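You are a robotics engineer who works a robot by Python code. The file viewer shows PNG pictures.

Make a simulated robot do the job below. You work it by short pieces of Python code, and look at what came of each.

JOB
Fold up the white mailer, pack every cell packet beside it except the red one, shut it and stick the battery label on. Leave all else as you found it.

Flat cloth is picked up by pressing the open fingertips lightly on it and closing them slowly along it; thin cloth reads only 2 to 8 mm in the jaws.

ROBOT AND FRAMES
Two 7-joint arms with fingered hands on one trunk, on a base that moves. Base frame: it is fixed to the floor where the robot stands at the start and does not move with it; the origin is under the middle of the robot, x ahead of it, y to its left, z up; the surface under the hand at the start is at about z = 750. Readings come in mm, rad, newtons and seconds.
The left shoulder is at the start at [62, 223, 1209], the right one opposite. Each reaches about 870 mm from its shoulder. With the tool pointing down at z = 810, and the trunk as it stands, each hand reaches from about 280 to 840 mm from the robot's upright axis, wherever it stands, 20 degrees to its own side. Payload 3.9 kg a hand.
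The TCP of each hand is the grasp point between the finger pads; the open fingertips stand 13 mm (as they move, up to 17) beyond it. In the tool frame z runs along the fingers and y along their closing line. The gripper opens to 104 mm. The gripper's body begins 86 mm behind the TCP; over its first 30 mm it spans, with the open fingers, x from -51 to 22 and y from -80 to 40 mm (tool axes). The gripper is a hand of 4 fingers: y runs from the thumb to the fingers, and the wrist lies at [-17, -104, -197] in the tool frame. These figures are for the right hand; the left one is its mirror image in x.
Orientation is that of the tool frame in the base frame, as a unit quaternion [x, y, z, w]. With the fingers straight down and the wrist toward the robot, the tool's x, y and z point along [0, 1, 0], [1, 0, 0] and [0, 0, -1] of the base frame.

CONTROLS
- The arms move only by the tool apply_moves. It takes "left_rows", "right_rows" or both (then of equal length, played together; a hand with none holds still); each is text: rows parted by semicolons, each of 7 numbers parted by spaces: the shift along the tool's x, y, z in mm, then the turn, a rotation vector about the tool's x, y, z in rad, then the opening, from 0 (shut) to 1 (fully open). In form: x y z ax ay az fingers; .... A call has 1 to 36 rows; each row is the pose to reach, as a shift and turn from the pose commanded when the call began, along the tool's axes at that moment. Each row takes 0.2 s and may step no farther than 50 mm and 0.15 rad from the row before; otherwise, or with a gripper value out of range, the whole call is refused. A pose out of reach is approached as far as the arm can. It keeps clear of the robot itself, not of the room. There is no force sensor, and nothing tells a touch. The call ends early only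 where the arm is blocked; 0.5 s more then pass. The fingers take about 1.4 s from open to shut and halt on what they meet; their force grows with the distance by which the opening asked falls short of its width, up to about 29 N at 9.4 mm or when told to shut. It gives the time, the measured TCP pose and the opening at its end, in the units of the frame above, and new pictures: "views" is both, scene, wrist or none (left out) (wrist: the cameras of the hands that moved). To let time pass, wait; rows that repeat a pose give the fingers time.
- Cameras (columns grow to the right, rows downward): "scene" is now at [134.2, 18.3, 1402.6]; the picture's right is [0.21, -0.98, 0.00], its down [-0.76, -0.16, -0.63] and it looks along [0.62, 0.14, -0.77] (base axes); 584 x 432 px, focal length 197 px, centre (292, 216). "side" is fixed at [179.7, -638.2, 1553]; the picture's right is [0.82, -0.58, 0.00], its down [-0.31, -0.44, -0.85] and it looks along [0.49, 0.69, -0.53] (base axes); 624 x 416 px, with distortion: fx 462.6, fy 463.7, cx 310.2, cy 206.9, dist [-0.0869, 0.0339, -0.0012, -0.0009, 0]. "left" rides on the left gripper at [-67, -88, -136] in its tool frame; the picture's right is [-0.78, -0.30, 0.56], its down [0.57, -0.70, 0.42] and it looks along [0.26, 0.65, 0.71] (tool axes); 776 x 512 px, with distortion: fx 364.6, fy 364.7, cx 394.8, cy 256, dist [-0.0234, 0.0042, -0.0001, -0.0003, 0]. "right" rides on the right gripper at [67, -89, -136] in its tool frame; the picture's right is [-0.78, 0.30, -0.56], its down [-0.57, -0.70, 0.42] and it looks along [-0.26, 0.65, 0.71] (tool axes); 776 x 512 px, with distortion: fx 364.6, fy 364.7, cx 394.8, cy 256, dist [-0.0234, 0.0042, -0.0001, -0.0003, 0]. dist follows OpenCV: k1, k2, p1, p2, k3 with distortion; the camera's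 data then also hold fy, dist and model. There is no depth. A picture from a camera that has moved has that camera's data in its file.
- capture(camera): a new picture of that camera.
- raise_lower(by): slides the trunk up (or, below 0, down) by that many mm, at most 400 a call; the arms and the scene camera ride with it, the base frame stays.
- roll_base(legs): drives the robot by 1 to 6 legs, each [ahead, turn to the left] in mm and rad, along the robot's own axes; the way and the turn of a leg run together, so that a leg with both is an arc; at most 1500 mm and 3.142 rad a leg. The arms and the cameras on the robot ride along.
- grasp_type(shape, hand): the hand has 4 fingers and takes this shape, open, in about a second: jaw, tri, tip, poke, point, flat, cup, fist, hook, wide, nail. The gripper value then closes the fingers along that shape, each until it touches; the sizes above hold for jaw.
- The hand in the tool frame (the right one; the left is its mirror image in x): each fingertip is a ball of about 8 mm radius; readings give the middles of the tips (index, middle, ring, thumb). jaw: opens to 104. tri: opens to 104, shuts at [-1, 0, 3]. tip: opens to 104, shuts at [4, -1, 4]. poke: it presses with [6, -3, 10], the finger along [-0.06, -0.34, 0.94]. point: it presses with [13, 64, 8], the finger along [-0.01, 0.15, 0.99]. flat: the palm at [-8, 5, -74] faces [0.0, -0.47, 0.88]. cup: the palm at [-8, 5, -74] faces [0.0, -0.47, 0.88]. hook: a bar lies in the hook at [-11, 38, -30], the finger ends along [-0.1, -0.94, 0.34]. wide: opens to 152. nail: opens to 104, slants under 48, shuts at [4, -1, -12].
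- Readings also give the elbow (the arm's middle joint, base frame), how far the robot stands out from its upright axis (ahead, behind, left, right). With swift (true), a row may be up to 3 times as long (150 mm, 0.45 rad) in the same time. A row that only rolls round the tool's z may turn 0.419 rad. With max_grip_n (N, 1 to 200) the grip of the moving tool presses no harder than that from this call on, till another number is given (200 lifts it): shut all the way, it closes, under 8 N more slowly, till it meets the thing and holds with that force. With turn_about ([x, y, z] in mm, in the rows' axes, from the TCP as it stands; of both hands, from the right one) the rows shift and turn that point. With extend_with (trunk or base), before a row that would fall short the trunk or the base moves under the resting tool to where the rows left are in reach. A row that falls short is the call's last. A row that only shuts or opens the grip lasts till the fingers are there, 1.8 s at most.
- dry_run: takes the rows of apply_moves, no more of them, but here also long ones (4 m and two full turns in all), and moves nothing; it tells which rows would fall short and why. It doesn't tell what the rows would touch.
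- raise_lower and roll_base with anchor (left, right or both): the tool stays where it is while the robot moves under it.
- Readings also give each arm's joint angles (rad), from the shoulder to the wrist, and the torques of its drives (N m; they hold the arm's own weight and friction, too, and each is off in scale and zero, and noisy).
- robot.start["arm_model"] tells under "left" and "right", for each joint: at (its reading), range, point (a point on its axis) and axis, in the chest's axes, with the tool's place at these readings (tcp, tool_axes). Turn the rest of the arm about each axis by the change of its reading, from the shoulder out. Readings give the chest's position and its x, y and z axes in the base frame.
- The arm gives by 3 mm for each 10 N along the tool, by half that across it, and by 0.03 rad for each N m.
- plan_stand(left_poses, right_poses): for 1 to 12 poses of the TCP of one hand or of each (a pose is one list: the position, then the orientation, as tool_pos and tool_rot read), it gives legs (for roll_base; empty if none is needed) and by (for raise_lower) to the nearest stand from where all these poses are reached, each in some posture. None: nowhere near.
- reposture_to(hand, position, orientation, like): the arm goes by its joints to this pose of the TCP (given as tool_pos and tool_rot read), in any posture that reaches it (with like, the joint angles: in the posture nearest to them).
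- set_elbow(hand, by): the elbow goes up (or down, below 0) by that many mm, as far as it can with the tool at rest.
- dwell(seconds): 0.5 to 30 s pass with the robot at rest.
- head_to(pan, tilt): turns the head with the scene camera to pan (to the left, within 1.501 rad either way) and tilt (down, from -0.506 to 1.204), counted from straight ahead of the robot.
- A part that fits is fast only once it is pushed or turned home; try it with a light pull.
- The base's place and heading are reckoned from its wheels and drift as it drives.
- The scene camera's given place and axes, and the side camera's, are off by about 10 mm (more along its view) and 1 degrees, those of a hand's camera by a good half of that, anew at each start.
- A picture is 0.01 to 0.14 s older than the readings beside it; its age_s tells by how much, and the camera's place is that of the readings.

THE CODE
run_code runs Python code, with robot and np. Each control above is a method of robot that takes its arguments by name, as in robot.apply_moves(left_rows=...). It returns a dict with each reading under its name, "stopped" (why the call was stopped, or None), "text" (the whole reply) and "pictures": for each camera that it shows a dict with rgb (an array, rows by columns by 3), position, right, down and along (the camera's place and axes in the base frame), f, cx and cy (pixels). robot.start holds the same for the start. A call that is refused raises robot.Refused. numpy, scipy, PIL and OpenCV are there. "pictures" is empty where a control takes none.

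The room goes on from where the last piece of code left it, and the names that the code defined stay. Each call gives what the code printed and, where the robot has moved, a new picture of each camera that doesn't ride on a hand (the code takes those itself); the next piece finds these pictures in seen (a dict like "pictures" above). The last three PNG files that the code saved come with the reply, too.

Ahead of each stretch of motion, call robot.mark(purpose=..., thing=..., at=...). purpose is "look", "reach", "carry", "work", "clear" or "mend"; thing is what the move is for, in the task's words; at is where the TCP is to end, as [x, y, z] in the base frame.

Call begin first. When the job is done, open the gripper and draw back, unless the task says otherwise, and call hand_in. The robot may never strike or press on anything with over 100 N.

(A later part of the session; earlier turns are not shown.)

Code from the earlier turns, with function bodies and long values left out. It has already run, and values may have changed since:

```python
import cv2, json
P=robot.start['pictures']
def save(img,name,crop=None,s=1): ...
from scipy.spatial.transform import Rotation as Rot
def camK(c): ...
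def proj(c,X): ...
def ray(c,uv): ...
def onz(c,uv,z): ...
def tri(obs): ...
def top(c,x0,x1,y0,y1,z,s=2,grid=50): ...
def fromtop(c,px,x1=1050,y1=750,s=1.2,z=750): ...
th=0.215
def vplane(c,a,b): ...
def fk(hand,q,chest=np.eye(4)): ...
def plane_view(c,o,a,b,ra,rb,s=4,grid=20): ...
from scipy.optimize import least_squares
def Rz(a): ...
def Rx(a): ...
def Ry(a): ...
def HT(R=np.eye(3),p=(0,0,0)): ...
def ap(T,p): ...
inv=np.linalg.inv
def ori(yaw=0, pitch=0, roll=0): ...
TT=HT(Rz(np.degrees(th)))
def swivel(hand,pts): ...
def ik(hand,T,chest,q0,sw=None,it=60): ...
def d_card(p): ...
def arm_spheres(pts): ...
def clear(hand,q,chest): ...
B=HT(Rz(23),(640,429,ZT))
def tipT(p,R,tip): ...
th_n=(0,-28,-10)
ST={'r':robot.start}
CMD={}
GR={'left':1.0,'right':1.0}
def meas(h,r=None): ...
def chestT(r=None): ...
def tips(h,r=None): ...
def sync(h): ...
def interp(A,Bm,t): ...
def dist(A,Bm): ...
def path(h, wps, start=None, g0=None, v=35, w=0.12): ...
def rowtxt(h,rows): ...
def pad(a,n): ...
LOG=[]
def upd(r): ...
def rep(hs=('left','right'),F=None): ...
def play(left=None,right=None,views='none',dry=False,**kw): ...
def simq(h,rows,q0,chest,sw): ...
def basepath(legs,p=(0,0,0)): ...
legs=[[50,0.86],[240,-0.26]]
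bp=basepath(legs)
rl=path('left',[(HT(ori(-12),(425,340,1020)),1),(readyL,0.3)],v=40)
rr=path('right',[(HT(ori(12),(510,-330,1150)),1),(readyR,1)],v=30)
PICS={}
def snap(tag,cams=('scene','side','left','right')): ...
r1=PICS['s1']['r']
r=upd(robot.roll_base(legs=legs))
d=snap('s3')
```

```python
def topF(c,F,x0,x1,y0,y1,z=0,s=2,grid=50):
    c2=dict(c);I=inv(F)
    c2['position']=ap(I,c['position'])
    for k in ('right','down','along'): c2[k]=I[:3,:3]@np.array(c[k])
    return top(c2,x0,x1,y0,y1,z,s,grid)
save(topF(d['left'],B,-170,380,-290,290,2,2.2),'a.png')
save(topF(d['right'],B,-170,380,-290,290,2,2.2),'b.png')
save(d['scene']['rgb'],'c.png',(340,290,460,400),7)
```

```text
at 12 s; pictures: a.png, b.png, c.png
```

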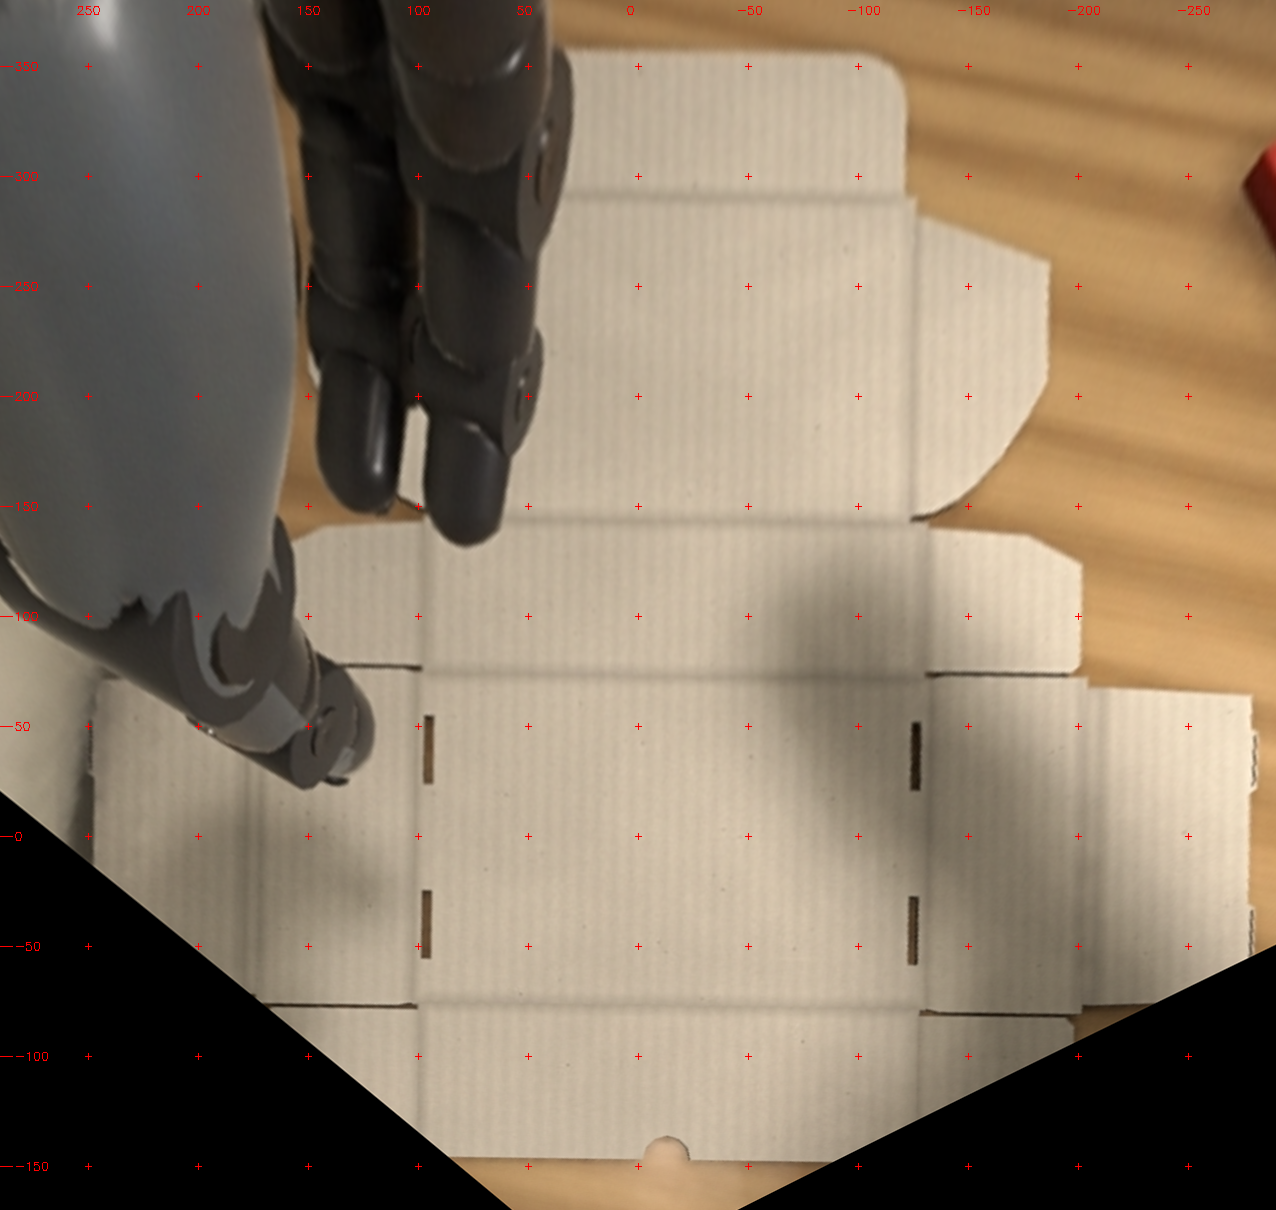

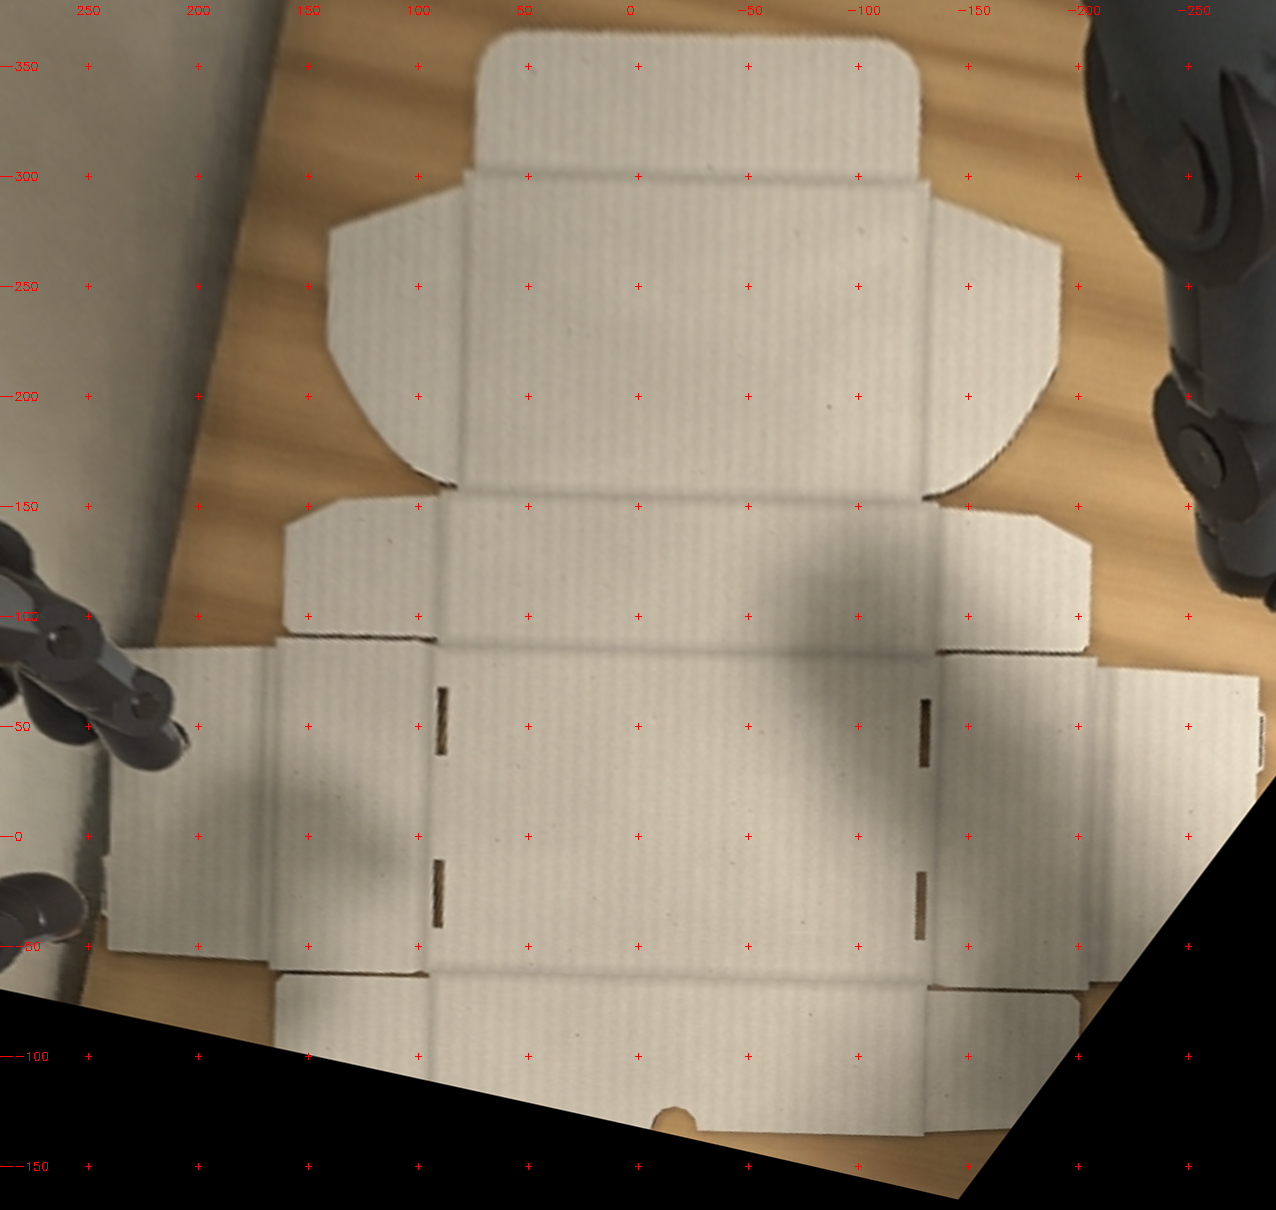

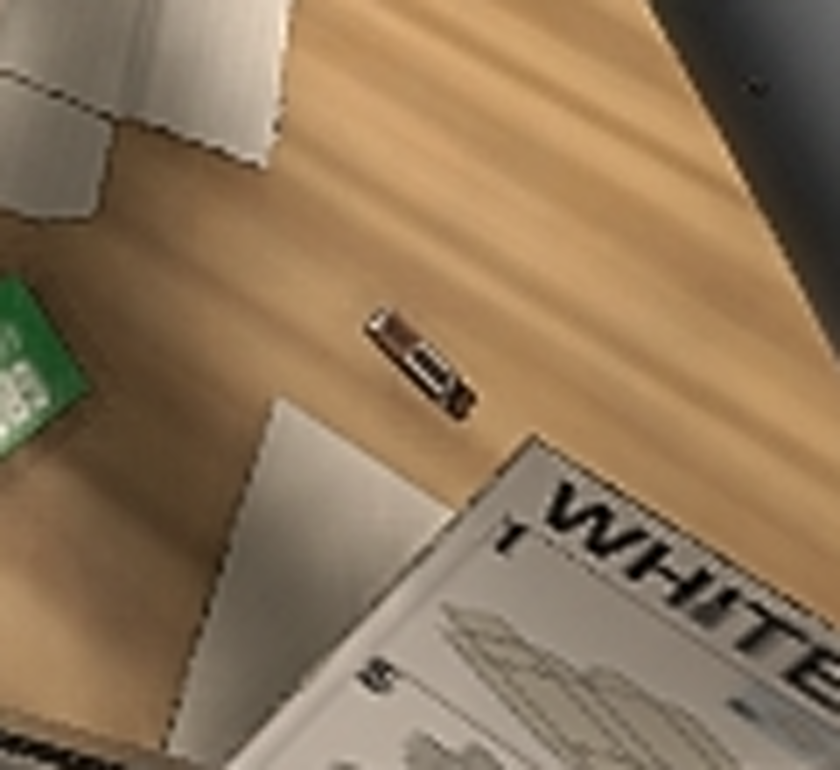

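```python
def tipsheet(d,items,s=6,w=28,cal=None):
    ims=[];info=[]
    for cam,h,i in items:
        c=d[cam] if cal is None else cal(d[cam],cam);X=tips(h,d['r'])[i];uv=proj(c,X);rad=8*c['f']/((X-c['position'])@c['along'])
        x0,y0=int(uv[0])-w,int(uv[1])-w
        M=np.float32([[s,0,-x0*s],[0,s,-y0*s]])
        im=cv2.warpAffine(c['rgb'],M,(2*w*s,2*w*s),flags=cv2.INTER_CUBIC)
        im=np.clip(255*(im/255.)**0.6,0,255).astype(np.uint8)
        cv2.circle(im,(int((uv[0]-x0)*s),int((uv[1]-y0)*s)),int(rad*s),(255,0,0),1)
        cv2.putText(im,'%s %s %d'%(cam,h,i),(3,14),0,0.5,(0,255,0),1)
        ims.append(im);info.append(uv)
    while len(ims)%4: ims.append(ims[0]*0)
    return np.vstack([np.hstack(ims[i:i+4]) for i in range(0,len(ims),4)]),info
items=[('left','left',0),('left','left',1),('left','left',3),('right','left',0),('right','left',3),('right','right',0),('right','right',1),('right','right',3)]
im,info=tipsheet(d,items,5,36);save(im,'a.png')
items0=[('left','left',0),('left','left',1),('left','left',3),('side','left',3),('side','left',0),('scene','left',3),('scene','left',0),('scene','right',3)]
im,info0=tipsheet(PICS['s0'],items0,5,36);save(im,'b.png')
```

```text
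at 12 s; pictures: a.png, b.png
```

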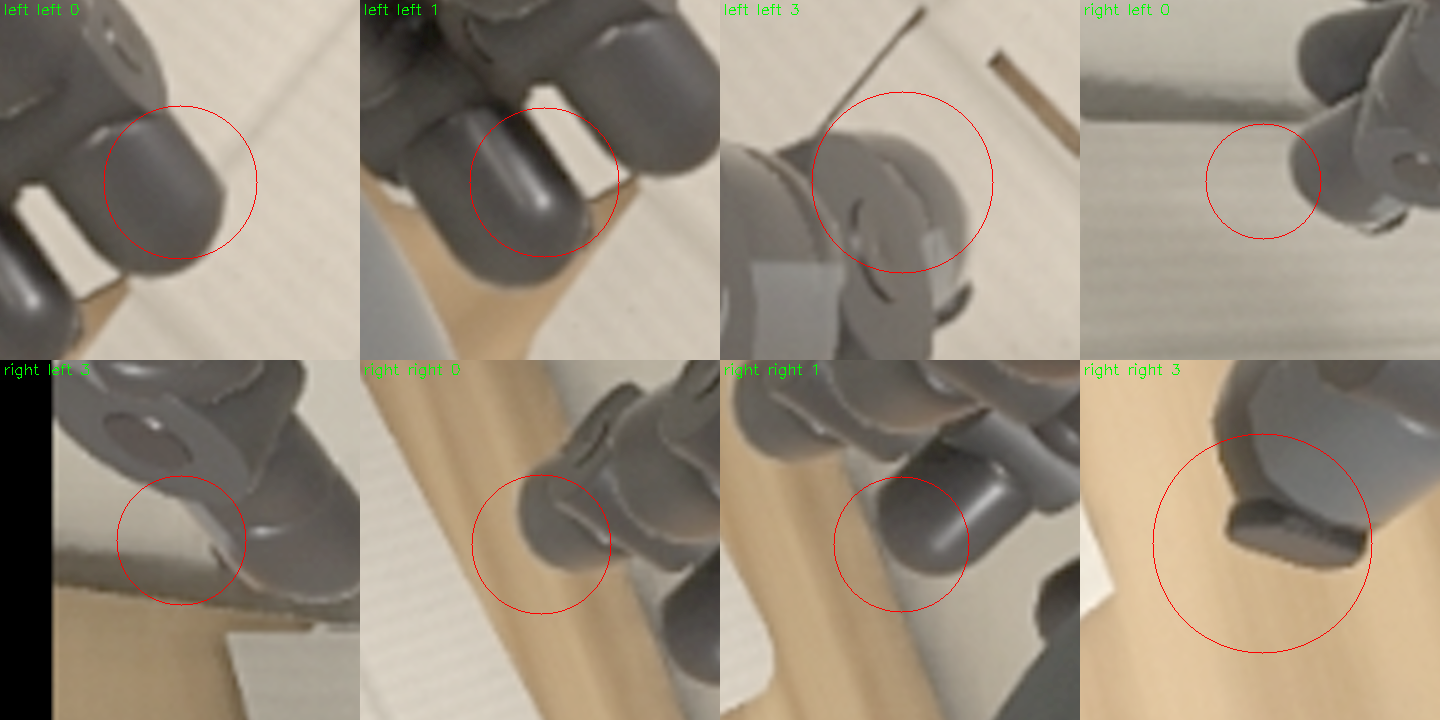

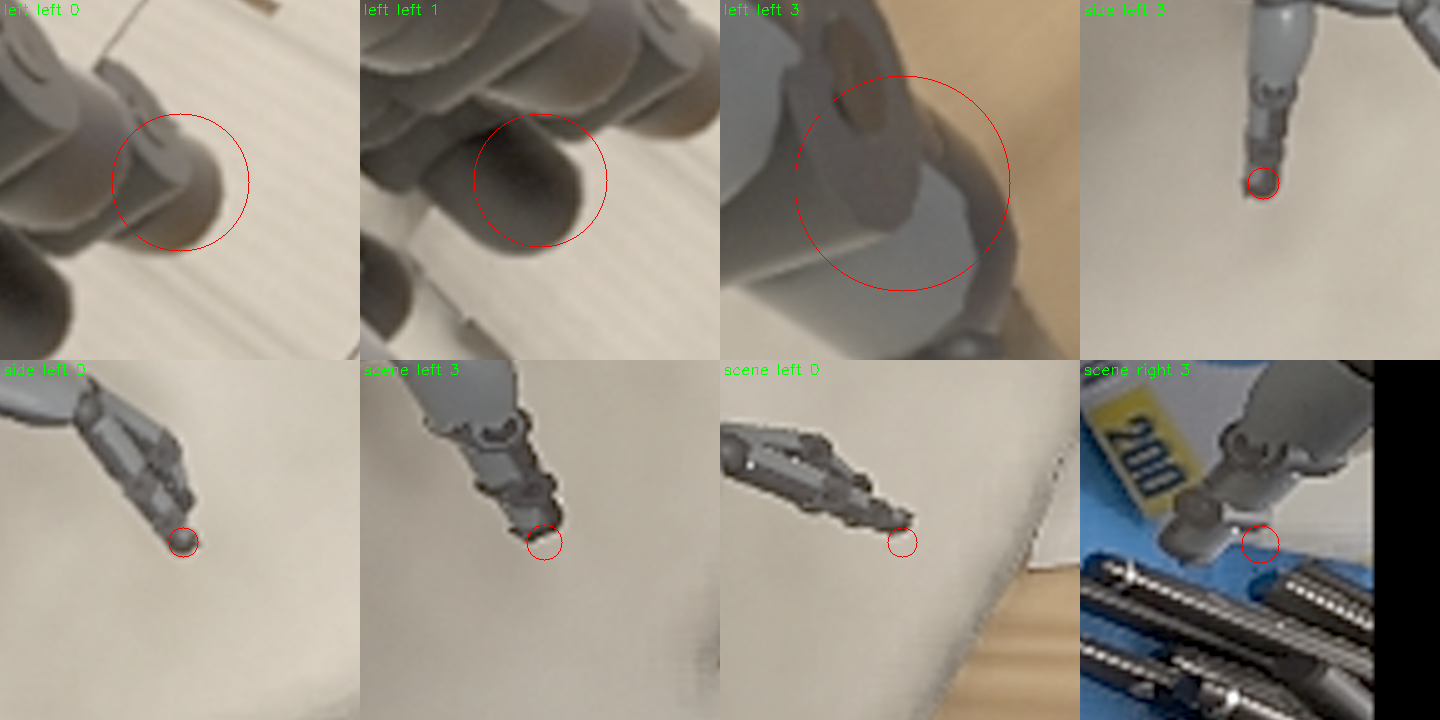

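```python
TIPOBS=[]
for it,uv,dl in zip(items,info,[(-23,27),(-24,36),(-19,35),(81,-15),(124,-2),(39,-34),(35,-28),(51,-118)]): TIPOBS.append(('s3',it,uv+np.array(dl)/5,1.0 if it[0]==it[1] and it[2]!=3 else 2.5))
for it,uv,dl in zip(items0,info0,[(-20,7),(-20,13),(10,67),(-1,0),(-1,-1),(-4,-25),(-7,-21),(-75,-9)]): TIPOBS.append(('s0',it,uv+np.array(dl)/5,3 if it==('left','left',3) else 1.2))
sc=2.2
def hp(im):
    g=cv2.cvtColor(im,cv2.COLOR_RGB2GRAY).astype(np.float32)
    f=(im[...,0].astype(np.float32)-im[...,2])/(g+10)
    g=np.log(g+10)-1.0*f
    return cv2.GaussianBlur(g,(0,0),2)-cv2.GaussianBlur(g,(0,0),14)
X0,X1,Y0,Y1=-220,430,-340,340
tm=hp(topF(PICS['s3']['right'],B,X0,X1,Y0,Y1,2,sc,0))
fpx={'sLB':(442,721),'sLF':(438,893),'sRB':(925,733),'sRF':(921,905),'notch':(674,1112),'cLB':(432,640),'cRB':(940,653),'cLF':(425,972),'cRF':(930,988),
'wL0':(455,487),'wR0':(928,497),'wL1':(330,231),'wR1':(1061,246),'tL':(470,178),'tR':(925,188),'tL2':(488,42),'tR2':(910,50),'eLB':(286,525),'eRB':(1091,545),'fLB':(280,638),'fRB':(1092,655),'fLF':(272,968),'fRF':(1085,990),'iRB':(1258,678),'iLF':(108,950)}
FE={k:np.array([380-v[1]/sc,290-v[0]/sc]) for k,v in fpx.items()}
OBS=[]
for tag in ('s0','s1','s2','s3'):
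  for cam in ('scene','side','left','right'):
    c=PICS[tag][cam];rect=topF(c,B,X0,X1,Y0,Y1,2,sc,0);im=hp(rect);res=[]
    for k,f in FE.items():
        cx,cy=int(round((Y1-f[1])*sc)),int(round((X1-f[0])*sc));w=48;sr=62
        t=tm[cy-w:cy+w+1,cx-w:cx+w+1];s_=im[cy-w-sr:cy+w+sr+1,cx-w-sr:cx+w+sr+1]
        if s_.shape!=(2*(w+sr)+1,)*2: continue
        m=cv2.matchTemplate(s_,t,cv2.TM_CCOEFF_NORMED);_,mx,_,lc=cv2.minMaxLoc(m)
        if mx>0.72 and 0<lc[0]<2*sr and 0<lc[1]<2*sr:
            dd=-np.array([lc[1]-sr,lc[0]-sr])/sc
            res.append((k,dd,mx))
    if len(res)>=3:
        med=np.median([r_[1] for r_ in res],0)
        res=[r_ for r_ in res if np.linalg.norm(r_[1]-med)<13]
        if len(res)>=3:
            for k,dd,mx in res: OBS.append((tag,cam,k,proj(c,ap(B,np.r_[FE[k]+dd,2]))))
            print(tag,cam,len(res),med)
def corr(c,dl,W=None):
    c2=dict(c);R=np.array([c['right'],c['down'],c['along']]).T;R=Rot.from_matrix(R).as_matrix()
    p=np.array(c['position'])+R@dl[:3];R=R@Rot.from_rotvec(np.radians(dl[3:])).as_matrix()
    if W is not None: p=ap(W,p);R=W[:3,:3]@R
    c2['position']=p;c2['right'],c2['down'],c2['along']=R.T;return c2
cams=['scene','side','left','right'];fk_=list(FE)
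def unpack(x):
    dl={c:x[6*i:6*i+6] for i,c in enumerate(cams)};W=HT(Rz(x[26]),(x[24],x[25],0))
    F=x[28:].reshape(-1,2);return dl,W,x[27],F
def resid(x):
    dl,W,z,F=unpack(x);o=[]
    cc={(t,c):corr(PICS[t][c],dl[c],W if (t!='s3' or c=='side') else None) for t in ('s0','s1','s2','s3') for c in cams}
    for t,c,k,uv in OBS: o+=list((proj(cc[t,c],ap(B,np.r_[F[fk_.index(k)],z]))-uv)/0.8)
    for t,(c,h,i),uv,sg in TIPOBS: o+=list((proj(corr(PICS[t][c],dl[c]),tips(h,PICS[t]['r'])[i])-uv)/sg)
    for c in cams:
        k=1 if c in('scene','side') else 0.55
        o+=list(dl[c]/(k*np.array([7,7,14,.8,.8,.8])))
    return np.array(o)
x0=np.r_[np.zeros(27),2,np.array([FE[k] for k in fk_]).ravel()]
sol=least_squares(resid,x0,loss='soft_l1')
DL,W0,zb,F=unpack(sol.x);print({k:v.round(2).tolist() for k,v in DL.items()},sol.x[24:28]);rs=resid(sol.x);print(np.sqrt(np.mean(rs[:2*len(OBS)]**2)),rs[2*len(OBS):2*len(OBS)+32])
print('sd',np.sqrt(np.diag(inv(sol.jac.T@sol.jac)))[:30])
print({k:F[i].round(1).tolist() for i,k in enumerate(fk_)})
```

```text
s0 scene 11 [10.5 25.5]
s0 side 14 [-18.6  18. ]
s0 left 17 [-7.7 20.9]
s1 scene 7 [13.2 24.1]
s1 side 14 [-18.6  18.4]
s1 left 17 [-6.4 20.9]
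s2 scene 4 [15.9 25.9]
s2 left 8 [-6.6 18.6]
s2 right 3 [-3.6  2.3]
s3 scene 14 [-8.9 21.4]
s3 side 6 [-20.2  16.4]
s3 left 15 [-10.7   5.2]
s3 right 25 [0. 0.]
{'scene': [6.52, -1.57, -9.77, -0.77, 0.43, -0.81], 'side': [1.52, -1.73, -8.01, -0.04, 0.2, -0.21], 'left': [1.18, -2.89, 3.45, -0.2, 0.29, 0.15], 'right': [-3.33, 5.41, -7.47, 0.34, -0.41, -0.08]} [-5.4 -1.4 -1.1 -5. ]
0.37788757451223476 [ 0.5 -0.5  0.3 -2.  -0.   0.3  0.4  0.8 -0.8  0.1 -0.1  0.6 -0.4 -1.1  1.1  0.4 -0.2  1.8 -0.5  1.  -1.8 -0.7 -0.5 -0.3 -0.7  0.  -0.5 -0.4 -0.4
 -0.1  0.1  1.3]
sd [5.4 3.1 1.3 0.2 0.3 0.1 5.7 5.  4.5 0.2 0.2 0.2 0.5 0.6 1.2 0.1 0.1 0.1 0.8 0.8 1.1 0.1 0.2 0.1 1.  1.5 0.1 1.3 1.2 0.8]
{'sLB': [43.0, 92.9], 'sLF': [-36.9, 94.5], 'sRB': [38.5, -130.7], 'sRF': [-40.8, -129.8], 'notch': [-137.5, -15.8], 'cLB': [80.2, 97.7], 'cRB': [75.8, -137.6], 'cLF': [-73.6, 100.6], 'cRF': [-79.0, -134.3], 'wL0': [151.3, 88.1], 'wR0': [147.9, -131.6], 'wL1': [269.6, 146.2], 'wR1': [263.4, -191.7], 'tL': [293.0, 81.6], 'tR': [290.3, -128.9], 'tL2': [357.1, 73.6], 'tR2': [353.0, -121.9], 'eLB': [133.3, 166.1], 'eRB': [126.0, -206.7], 'fLB': [81.1, 168.6], 'fRB': [75.3, -207.7], 'fLF': [-72.2, 171.5], 'fRF': [-79.5, -205.8], 'iRB': [65.2, -284.5], 'iLF': [-64.1, 248.3]}
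at 12 s; pictures: none, as the robot has not moved
```

```python
WNOW=W0.copy()
def cal(c,cam,old=False): return corr(c,DL[cam],WNOW if (old or cam=='side') else None)
ZT=801.
B=B@HT(Rz(-1.07),(0.95,-18.3,-7));B0=B.copy();print(B)
Sc,Dc,Lc,Rc=[cal(P[k],k,True) for k in cams]
TT=HT(Rz(np.degrees(th)-1.1));It=inv(TT)
print('wall',ap(It,onz(Sc,[(194,347.5),(211.7,280)],0)),ap(It,onz(Dc,[(290/2.5,1035/2.5),(510/2.5,880/2.5)],0)))
print('table FL',ap(It,onz(Lc,[(957/2,1015/2)],ZT)),'FR',ap(It,onz(Rc,[(305/2,685/2)],ZT)))
print('card',ap(It,tri([(Sc,(297,171.5)),(Dc,(255,197))])[0]),ap(It,tri([(Sc,(448.5,172.3)),(Dc,(437.5,289.5))])[0]),ap(It,onz(Dc,[(212.5,326)],ZT)))
print('B in T',ap(It,B[:3,3]))
save(topF(cal(d['right'],'right'),B,-170,380,-290,290,2,2.2),'a.png')
im=topF(cal(d['scene'],'scene'),TT,300,1200,-520,600,ZT,1.2);save(im,'b.png')
```

```text
[[  0.9  -0.4   0.  648. ]
 [  0.4   0.9   0.  412.5]
 [  0.    0.    1.  801. ]
 [  0.    0.    0.    1. ]]
wall [[242.2 544.1   0. ]
 [649.4 544.6   0. ]] [[286.6 542.6   0. ]
 [696.  542.2   0. ]]
table FL [[366.3 533.5 801. ]] FR [[ 368.6 -483.6  801. ]]
card [ 557.   -34.1 1065. ] [ 562.6 -453.7 1066.1] [[410.6 -34.4 801. ]]
B in T [715.9 278.6 801. ]
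at 12 s; pictures: a.png, b.png
```

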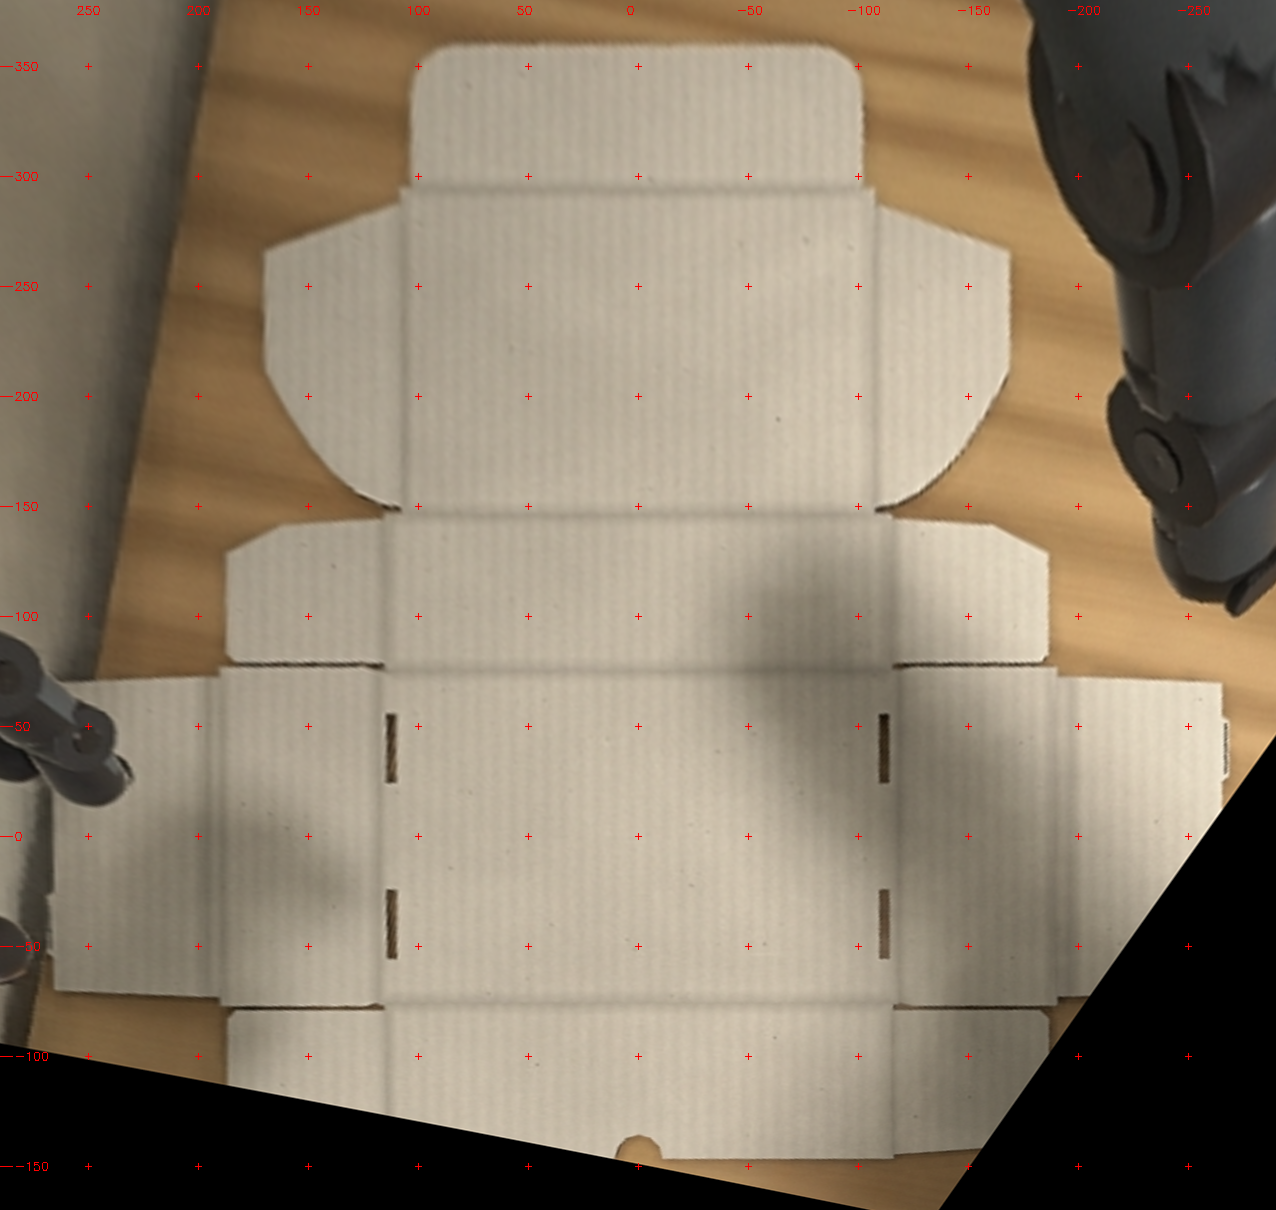

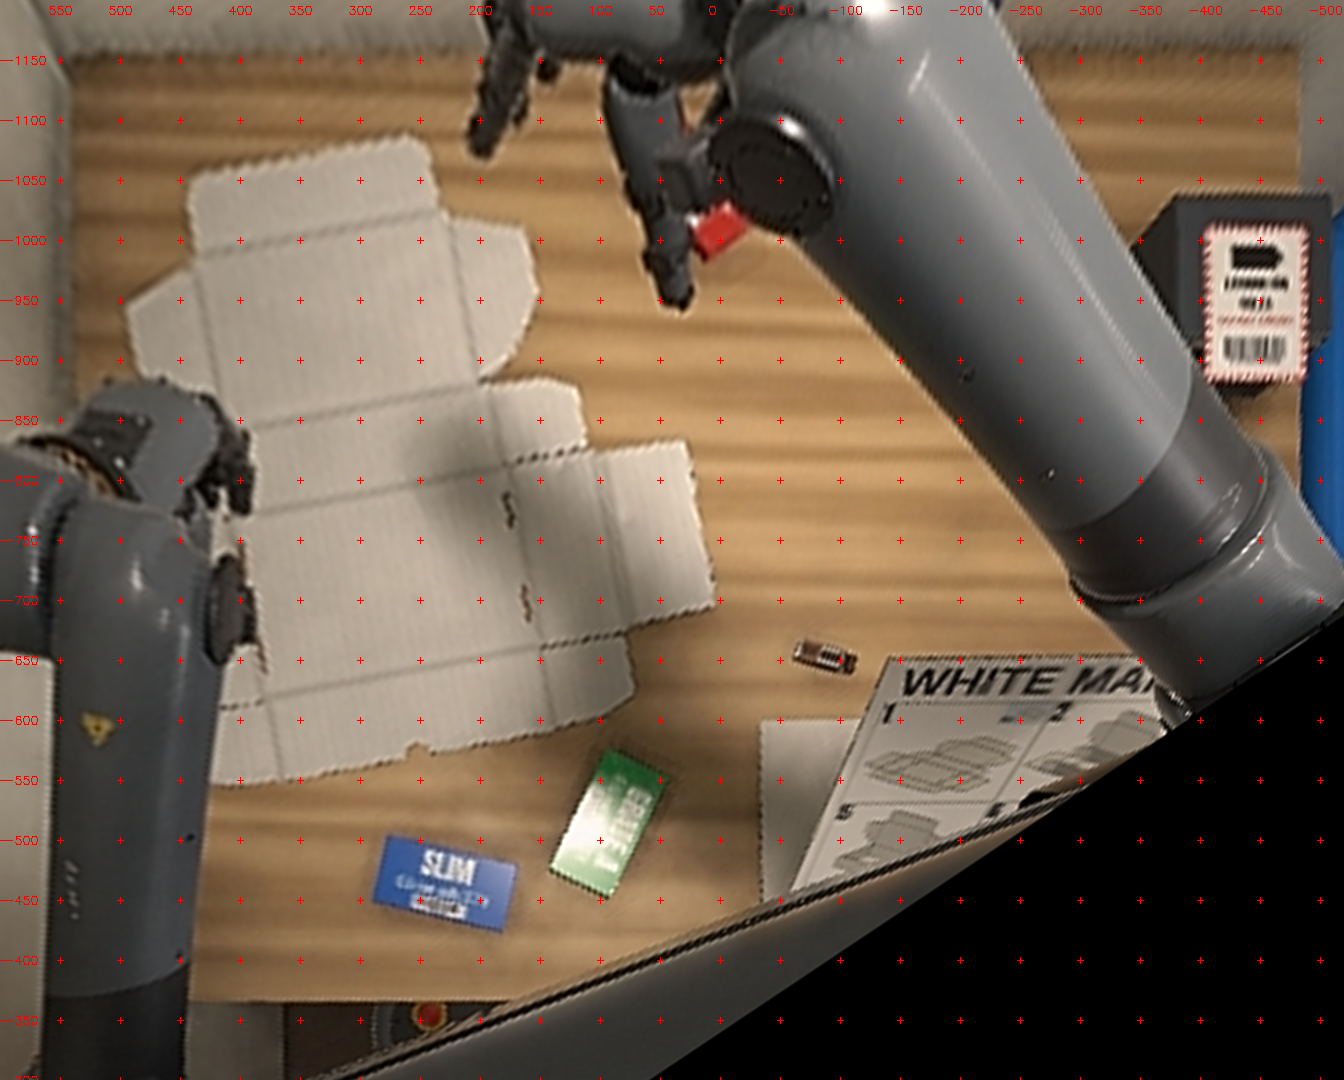

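```python
def d_card(p):
    X,Y,Z=p[...,0]-410,p[...,1],p[...,2]-801
    Lc_=np.hypot(150,264);t=np.array([150,264])/Lc_
    s=X*t[0]+Z*t[1];n=X*t[1]-Z*t[0]
    return np.sqrt(np.maximum(0,np.maximum(s-Lc_,-s))**2+n**2+np.maximum(0,np.maximum(Y+34,-454-Y))**2)-2
_play=play
def play(left=None,right=None,views='none',dry=False,**kw):
    R={h:x for h,x in (('left',left),('right',right)) if x}
    n=max(len(x) for x in R.values());R={h:pad(x,n) for h,x in R.items()}
    if dry:
        idx=np.unique(np.linspace(0,n-1,min(n,36)).round().astype(int))
        r=robot.dry_run(**{h+'_rows':rowtxt(h,[x[i] for i in idx]) for h,x in R.items()})
        print('DRY',n,[l for l in r['text'].split('\n') if 'fingertips' not in l]);return r
    for i in range(0,n,36):
        r=upd(robot.apply_moves(views=views if i+36>=n else 'none',**{h+'_rows':rowtxt(h,x[i:i+36]) for h,x in R.items()},**kw))
        for h,x in R.items(): CMD[h],GR[h]=x[i:i+36][-1]
        extra=[k for k in r if k not in robot.start and k!='pictures' and 'joints allow' not in k]
        if r['stopped'] or extra:
            print('STOP',r['stopped'],{k:r[k] for k in extra})
            if r['stopped'] or any('short' in k+str(r[k]) for k in extra):
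                for h in R: sync(h)
                break
    return r
def shape(h,s):
    r=upd(robot.grasp_type(shape=s,hand=h));GR[h]=1.0;print(h,s,r[h+'_fingertips'],r[h+'_gripper_width']);return r
robot.mark(purpose='reach',thing='front wall of the mailer',at=ap(B,(-140,-45,25)).round().tolist())
shape('right','nail')
Rpre=B@tipT((-175,-45,90),ori(20,15),th_n)
Lpre=B@HT(ori(-20),(35,65,45))
rr=path('right',[(Rpre,0.4)]);rl=path('left',[(Lpre,0.3)],v=22)
q,e,c1,c2=simq('right',rr,ST['r']['right_joint angles'],chestT(),None);print(q,e,c1,c2,swivel('right',fk('right',q,chestT())[1]))
Rn=B@tipT((-150,-45,8),ori(20,15),th_n)
for sw in (20,36,50,65): print(sw,simq('right',[(Rn,0)],q,chestT(),sw))
q,e,c1,c2=simq('left',rl,ST['r']['left_joint angles'],chestT(),None);print(q,e,c1,c2,swivel('left',fk('left',q,chestT())[1]))
```

```text
right nail [[12.0, 58.6, 3.5], [-11.3, -2.4, -43.7], [-29.8, -8.0, -48.4], [-0.2, -60.2, 1.0]] 98.3
[-0.6  0.2 -0.8  1.8 -1.  -0.6  1. ] 0.04572598219940375 48.766030141565025 359.8642519647177 -21.0880393415315
20 (array([-0.1,  0.5, -1.2,  1.5, -1. , -0.8,  1.7]), np.float64(0.00025562649221894416), np.float64(31.399867440582938), np.float64(355.21788523151963))
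36 (array([ 0.1,  0.6, -1.4,  1.5, -0.9, -0.9,  1.9]), np.float64(0.02479761942016229), np.float64(12.124833578887383), np.float64(355.22854957255015))
50 (array([ 0.3,  0.6, -1.7,  1.6, -0.8, -1. ,  2. ]), np.float64(0.0006252470812779139), np.float64(-8.055845626884349), np.float64(355.21759317074554))
65 (array([ 0.6,  0.6, -1.9,  1.6, -0.6, -1.2,  2.2]), np.float64(0.0009211728696198549), np.float64(-17.524916537947973), np.float64(355.2184251848853))
[ 0.2  0.1 -0.6  1.4  0.1 -0.8  0.1] 0.0020885299973410166 369.0981768357306 84.44210046083373 9.996234113299979
at 12 s; pictures: scene, side
```

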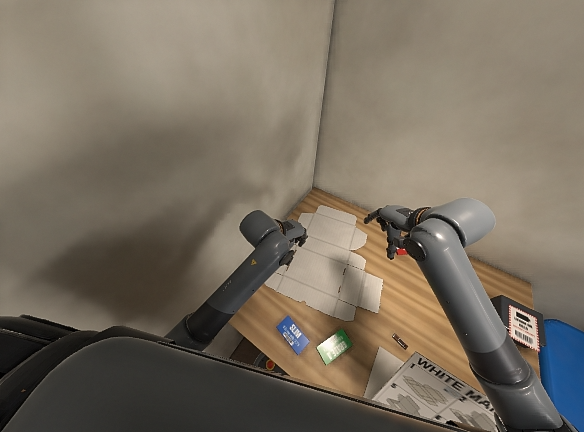

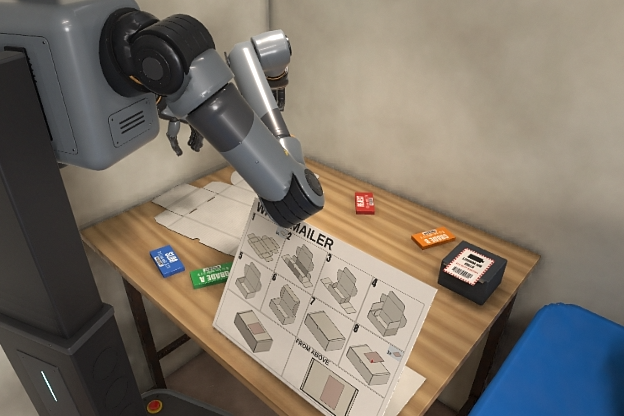

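```python
Rmid=B@tipT((-150,-80,170),ori(25,10),th_n)
rr=path('right',[(Rmid,0.4)],v=25);rl=path('left',[(Lpre,0.3)],v=22)
for sw in (None,10,25,36): print(sw,simq('right',rr,ST['r']['right_joint angles'],chestT(),sw))
play(rl,rr,dry=True)
ok=simq('right',rr,ST['r']['right_joint angles'],chestT(),36)[2]>15
if ok:
    play(rl,rr);rep();print(ST['r']['right_fingertips'],ST['r']['chest position'])
    d=snap('s4')
    save(np.vstack([d['left']['rgb'],d['right']['rgb']]),'a.png',None,1.3)
```

```text
None (array([-0.5,  0.4, -0.8,  2.2, -0.5, -0.9,  0.7]), np.float64(0.007447150087363584), np.float64(44.64669232136606), np.float64(387.9532963532764))
10 (array([-0.4,  0.5, -0.9,  2.2, -0.5, -0.9,  0.8]), np.float64(0.03881517458263094), np.float64(51.6701345661288), np.float64(387.9470340551993))
25 (array([-0.2,  0.7, -1. ,  2.2, -0.5, -1. ,  1. ]), np.float64(0.03462131541812818), np.float64(45.37323721794985), np.float64(387.9468750754897))
36 (array([-0.1,  0.8, -1.1,  2.2, -0.5, -1. ,  1.2]), np.float64(0.04313568810096736), np.float64(45.2072847931903), np.float64(387.9467186554209))
DRY 10 ['every row is in reach']
left jaw w 31.7 tcp [34.1 65.  44.2] err [-0.9  0.  -0.8] 0.005 sw 19 clr 375 65 q [0.199, 0.204, -0.689, 1.408, 0.159, -0.796, 0.209]
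   tips [[53.1, 48.8, 39.9], [59.8, 67.2, 40.4], [66.9, 86.7, 44.2], [11.0, 71.9, 41.7]]
right nail w 41.1 tcp [-121.1  -67.7  165.1] err [ 2.4 -0.1  0.1] 0.004 sw 4 clr 91 387 q [-0.469, 0.421, -0.824, 2.211, -0.529, -0.894, 0.682]
   tips [[-103.1, -48.2, 181.5], [-126.2, -82.4, 210.7], [-123.3, -102.7, 216.7], [-149.8, -80.4, 172.1]]
[[10.1, 27.0, -11.9], [-11.3, -2.7, -46.8], [-30.9, -7.5, -53.7], [0.5, -29.7, -12.4]] [221.7, 168.7, 1388.5]
at 16 s; pictures: scene, side, a.png
```

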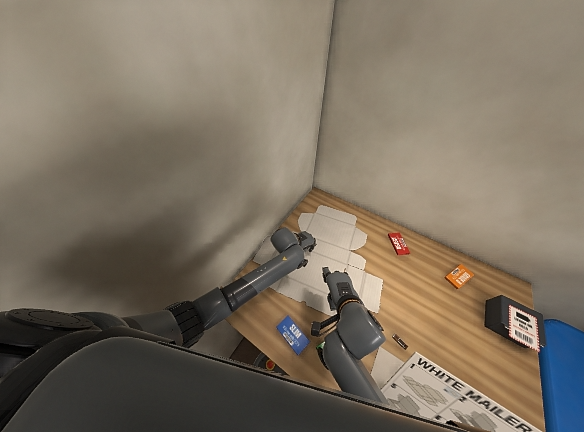

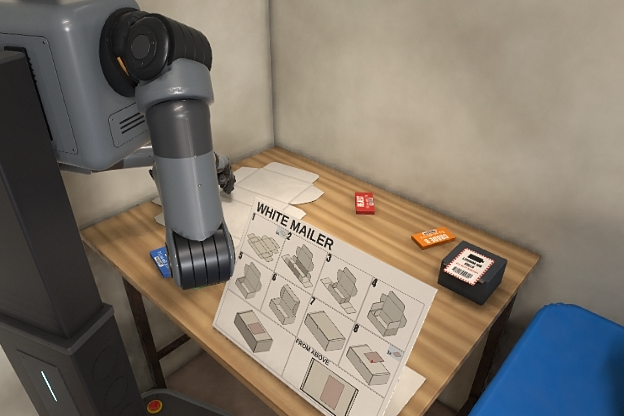

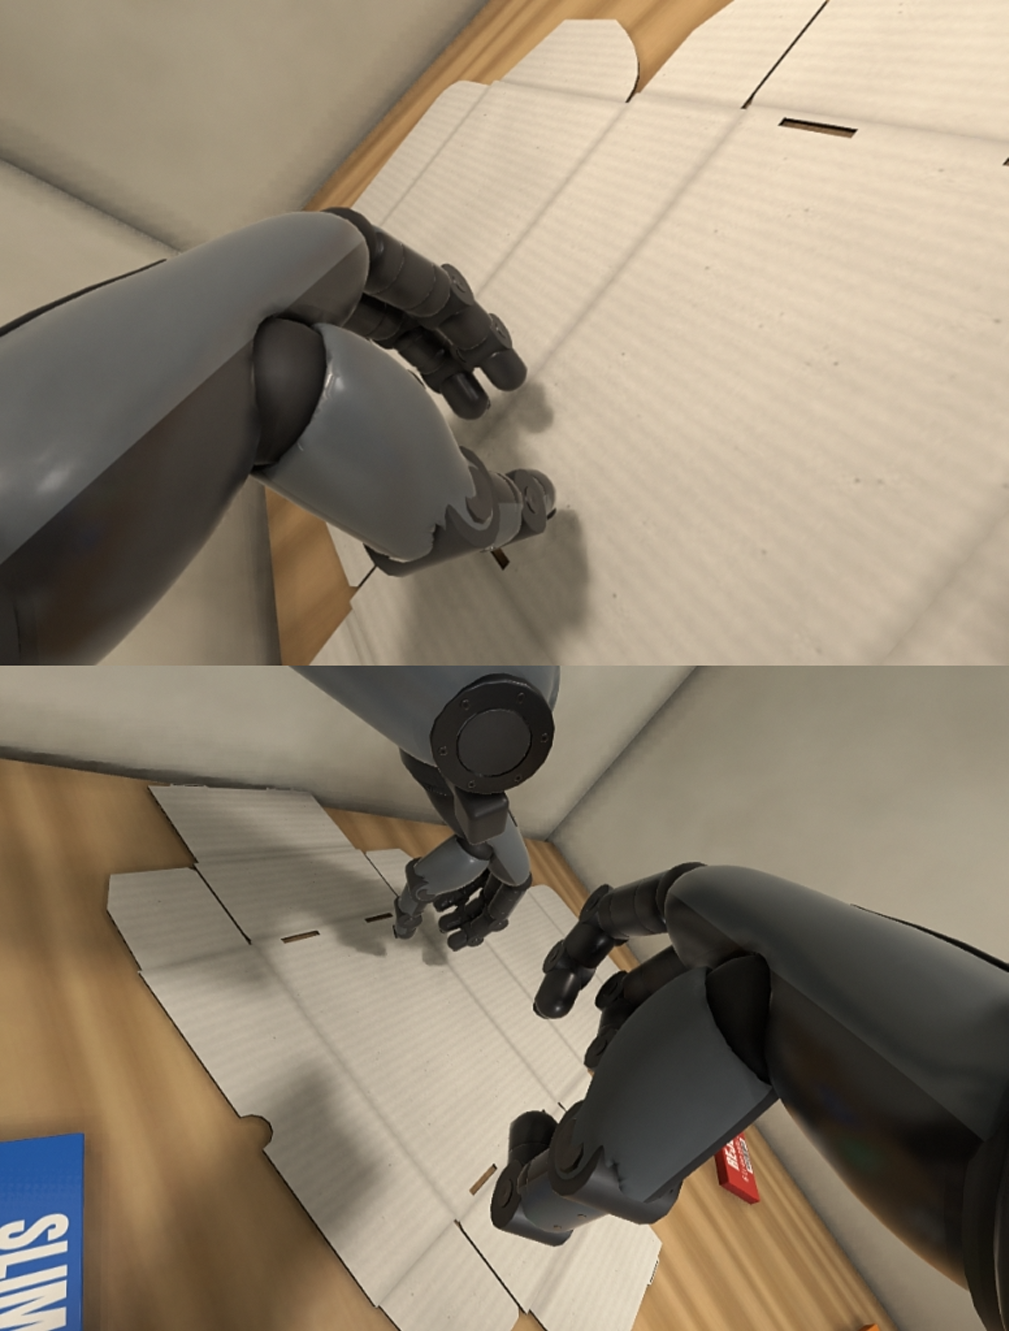

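```python
def toolview(d,cam,h,x,ry=(-90,90),rz=(-110,30),s=5):
    c=cal(d[cam],cam);M=meas(h,d['r'])
    im=plane_view(c,ap(M,(x,0,0)),M[:3,1],M[:3,2],ry,rz,s,10)
    im=np.clip(255*(im/255.)**0.65,0,255).astype(np.uint8)
    for t in d['r'][h+'_fingertips']: cv2.circle(im,(int((t[1]-ry[0])*s),int((t[2]-rz[0])*s)),int(7.5*s),(0,255,0),1)
    return im
save(np.hstack([toolview(d,'right','right',9,(-80,70)),toolview(d,'right','right',0,(-80,70))]),'a.png')
save(np.hstack([toolview(d,'right','left',-9,(-80,70)),toolview(PICS['s3'],'right','left',-9,(-80,70))]),'b.png')
```

```text
at 16 s; pictures: a.png, b.png
```

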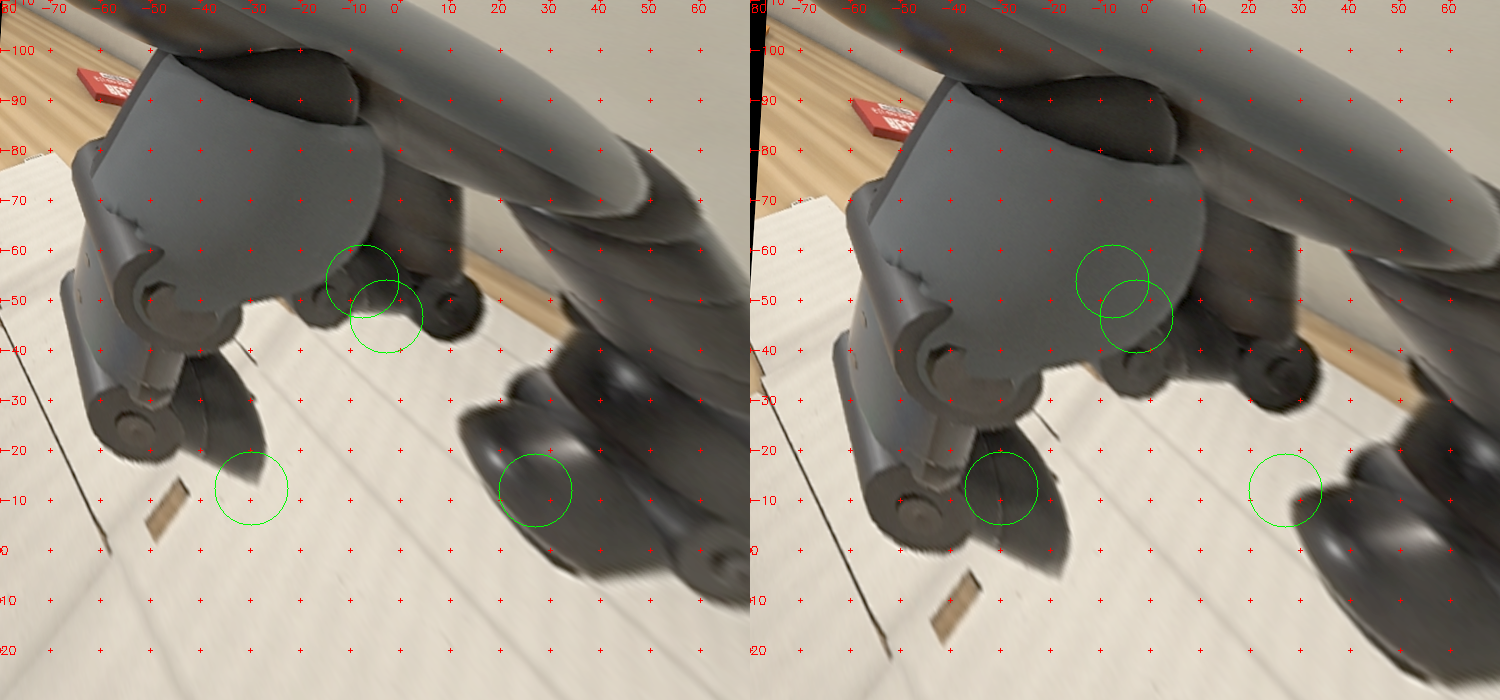

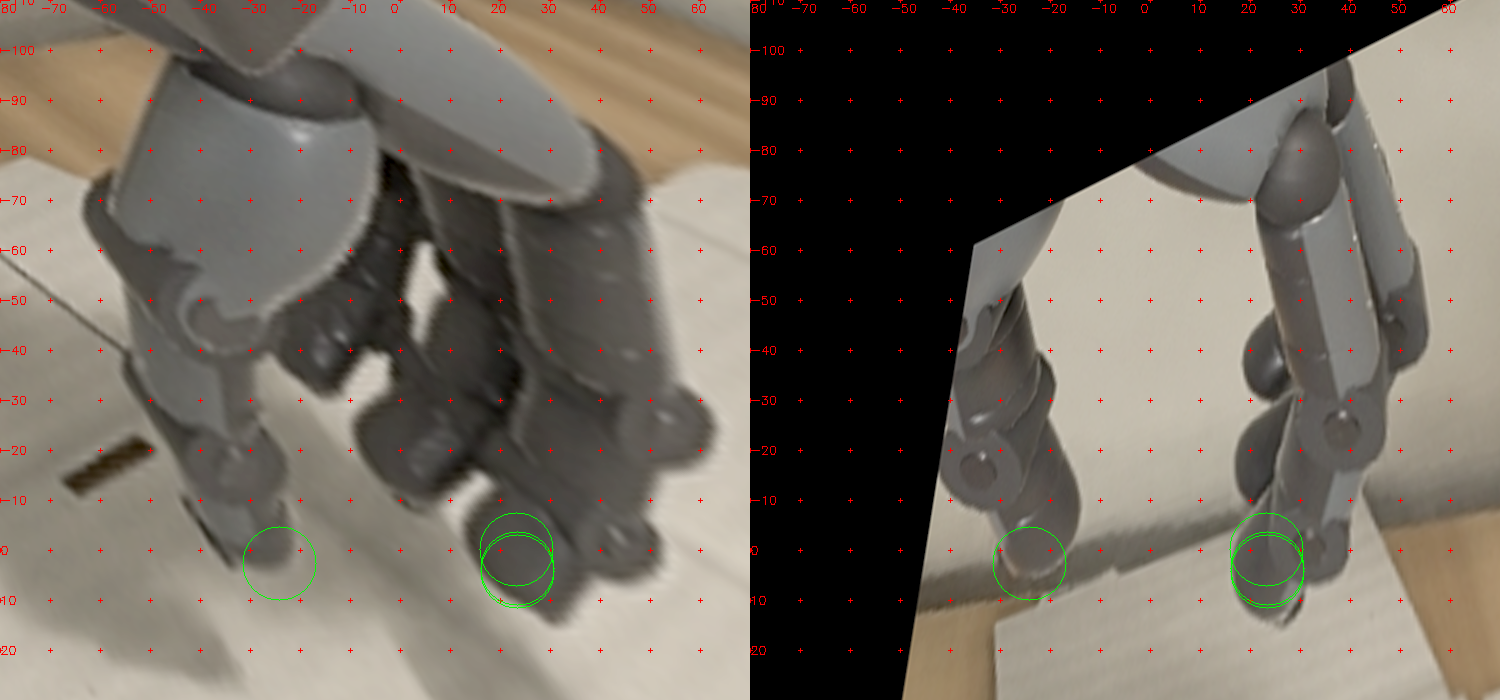

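```python
th_n=np.array([0.5,-29.7,-12.4])
robot.mark(purpose='reach',thing='front wall of the mailer',at=ap(B,(-134,-35,12)).round().tolist())
Lhold=B@HT(ori(-20),(35,65,10.5))
Rn=B@tipT((-163,-45,16),ori(22,7),th_n)
rr=path('right',[(B@tipT((-165,-50,50),ori(22,7),th_n),0.4,30),(Rn,0.4,12)])
rl=path('left',[(B@HT(ori(-20),(35,65,20)),0.3,8),(Lhold,0.3,3)])
for sw in (None,0,20): print(sw,simq('right',rr,ST['r']['right_joint angles'],chestT(),sw))
play(rl,rr,dry=True)
play(rl,rr);rep();print(ST['r']['left_fingertips'],ST['r']['right_fingertips'],ST['r']['chest position'],ST['r']['left_joint torques'],LOG[-2]['left_joint torques'])
d=snap('s5')
save(d['right']['rgb'],'a.png',None,1.8)
```

```text
None (array([-0.4,  0.2, -0.8,  1.6, -0.8, -0.6,  1. ]), np.float64(0.004471609827100692), np.float64(78.05410554883161), np.float64(349.0870140627757))
0 (array([-0.3,  0.3, -0.9,  1.6, -0.8, -0.7,  1.2]), np.float64(0.005776152991159373), np.float64(63.48785812531369), np.float64(349.08816645354284))
20 (array([-0.1,  0.5, -1.1,  1.6, -0.7, -0.8,  1.4]), np.float64(0.004801686184114269), np.float64(33.26565445504639), np.float64(349.08829320432966))
DRY 8 ['every row is in reach']
left jaw w 29.1 tcp [35.1 64.4 15.4] err [ 0.1 -0.6  4.9] 0.005 sw 24 clr 377 58 q [0.244, 0.225, -0.763, 1.292, 0.166, -0.686, 0.283]
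   tips [[54.0, 47.6, 11.5], [61.3, 66.1, 11.7], [67.8, 86.1, 15.6], [11.9, 71.3, 12.7]]
right nail w 41.1 tcp [-135.7  -36.3    6.4] err [-1.6 -2.4 -0.9] 0.004 sw -9 clr 74 351 q [-0.403, 0.209, -0.796, 1.59, -0.834, -0.588, 1.021]
   tips [[-116.0, -17.4, 21.5], [-139.4, -49.7, 52.6], [-137.2, -70.0, 58.9], [-164.6, -47.4, 15.0]]
[[-9.3, 23.5, 4.0], [10.6, 24.0, 3.8], [31.6, 23.3, -0.1], [-1.5, -24.1, 2.6]] [[10.1, 27.0, -11.9], [-11.3, -2.7, -46.8], [-30.9, -7.5, -53.7], [0.5, -29.7, -12.4]] [221.7, 168.0, 1388.8] [8.19, -0.84, 1.24, 3.49, -0.17, 0.05, -0.02] [11.37, -1.69, 2.29, 7.29, -0.95, 0.64, 0.07]
at 19 s; pictures: scene, side, a.png
```

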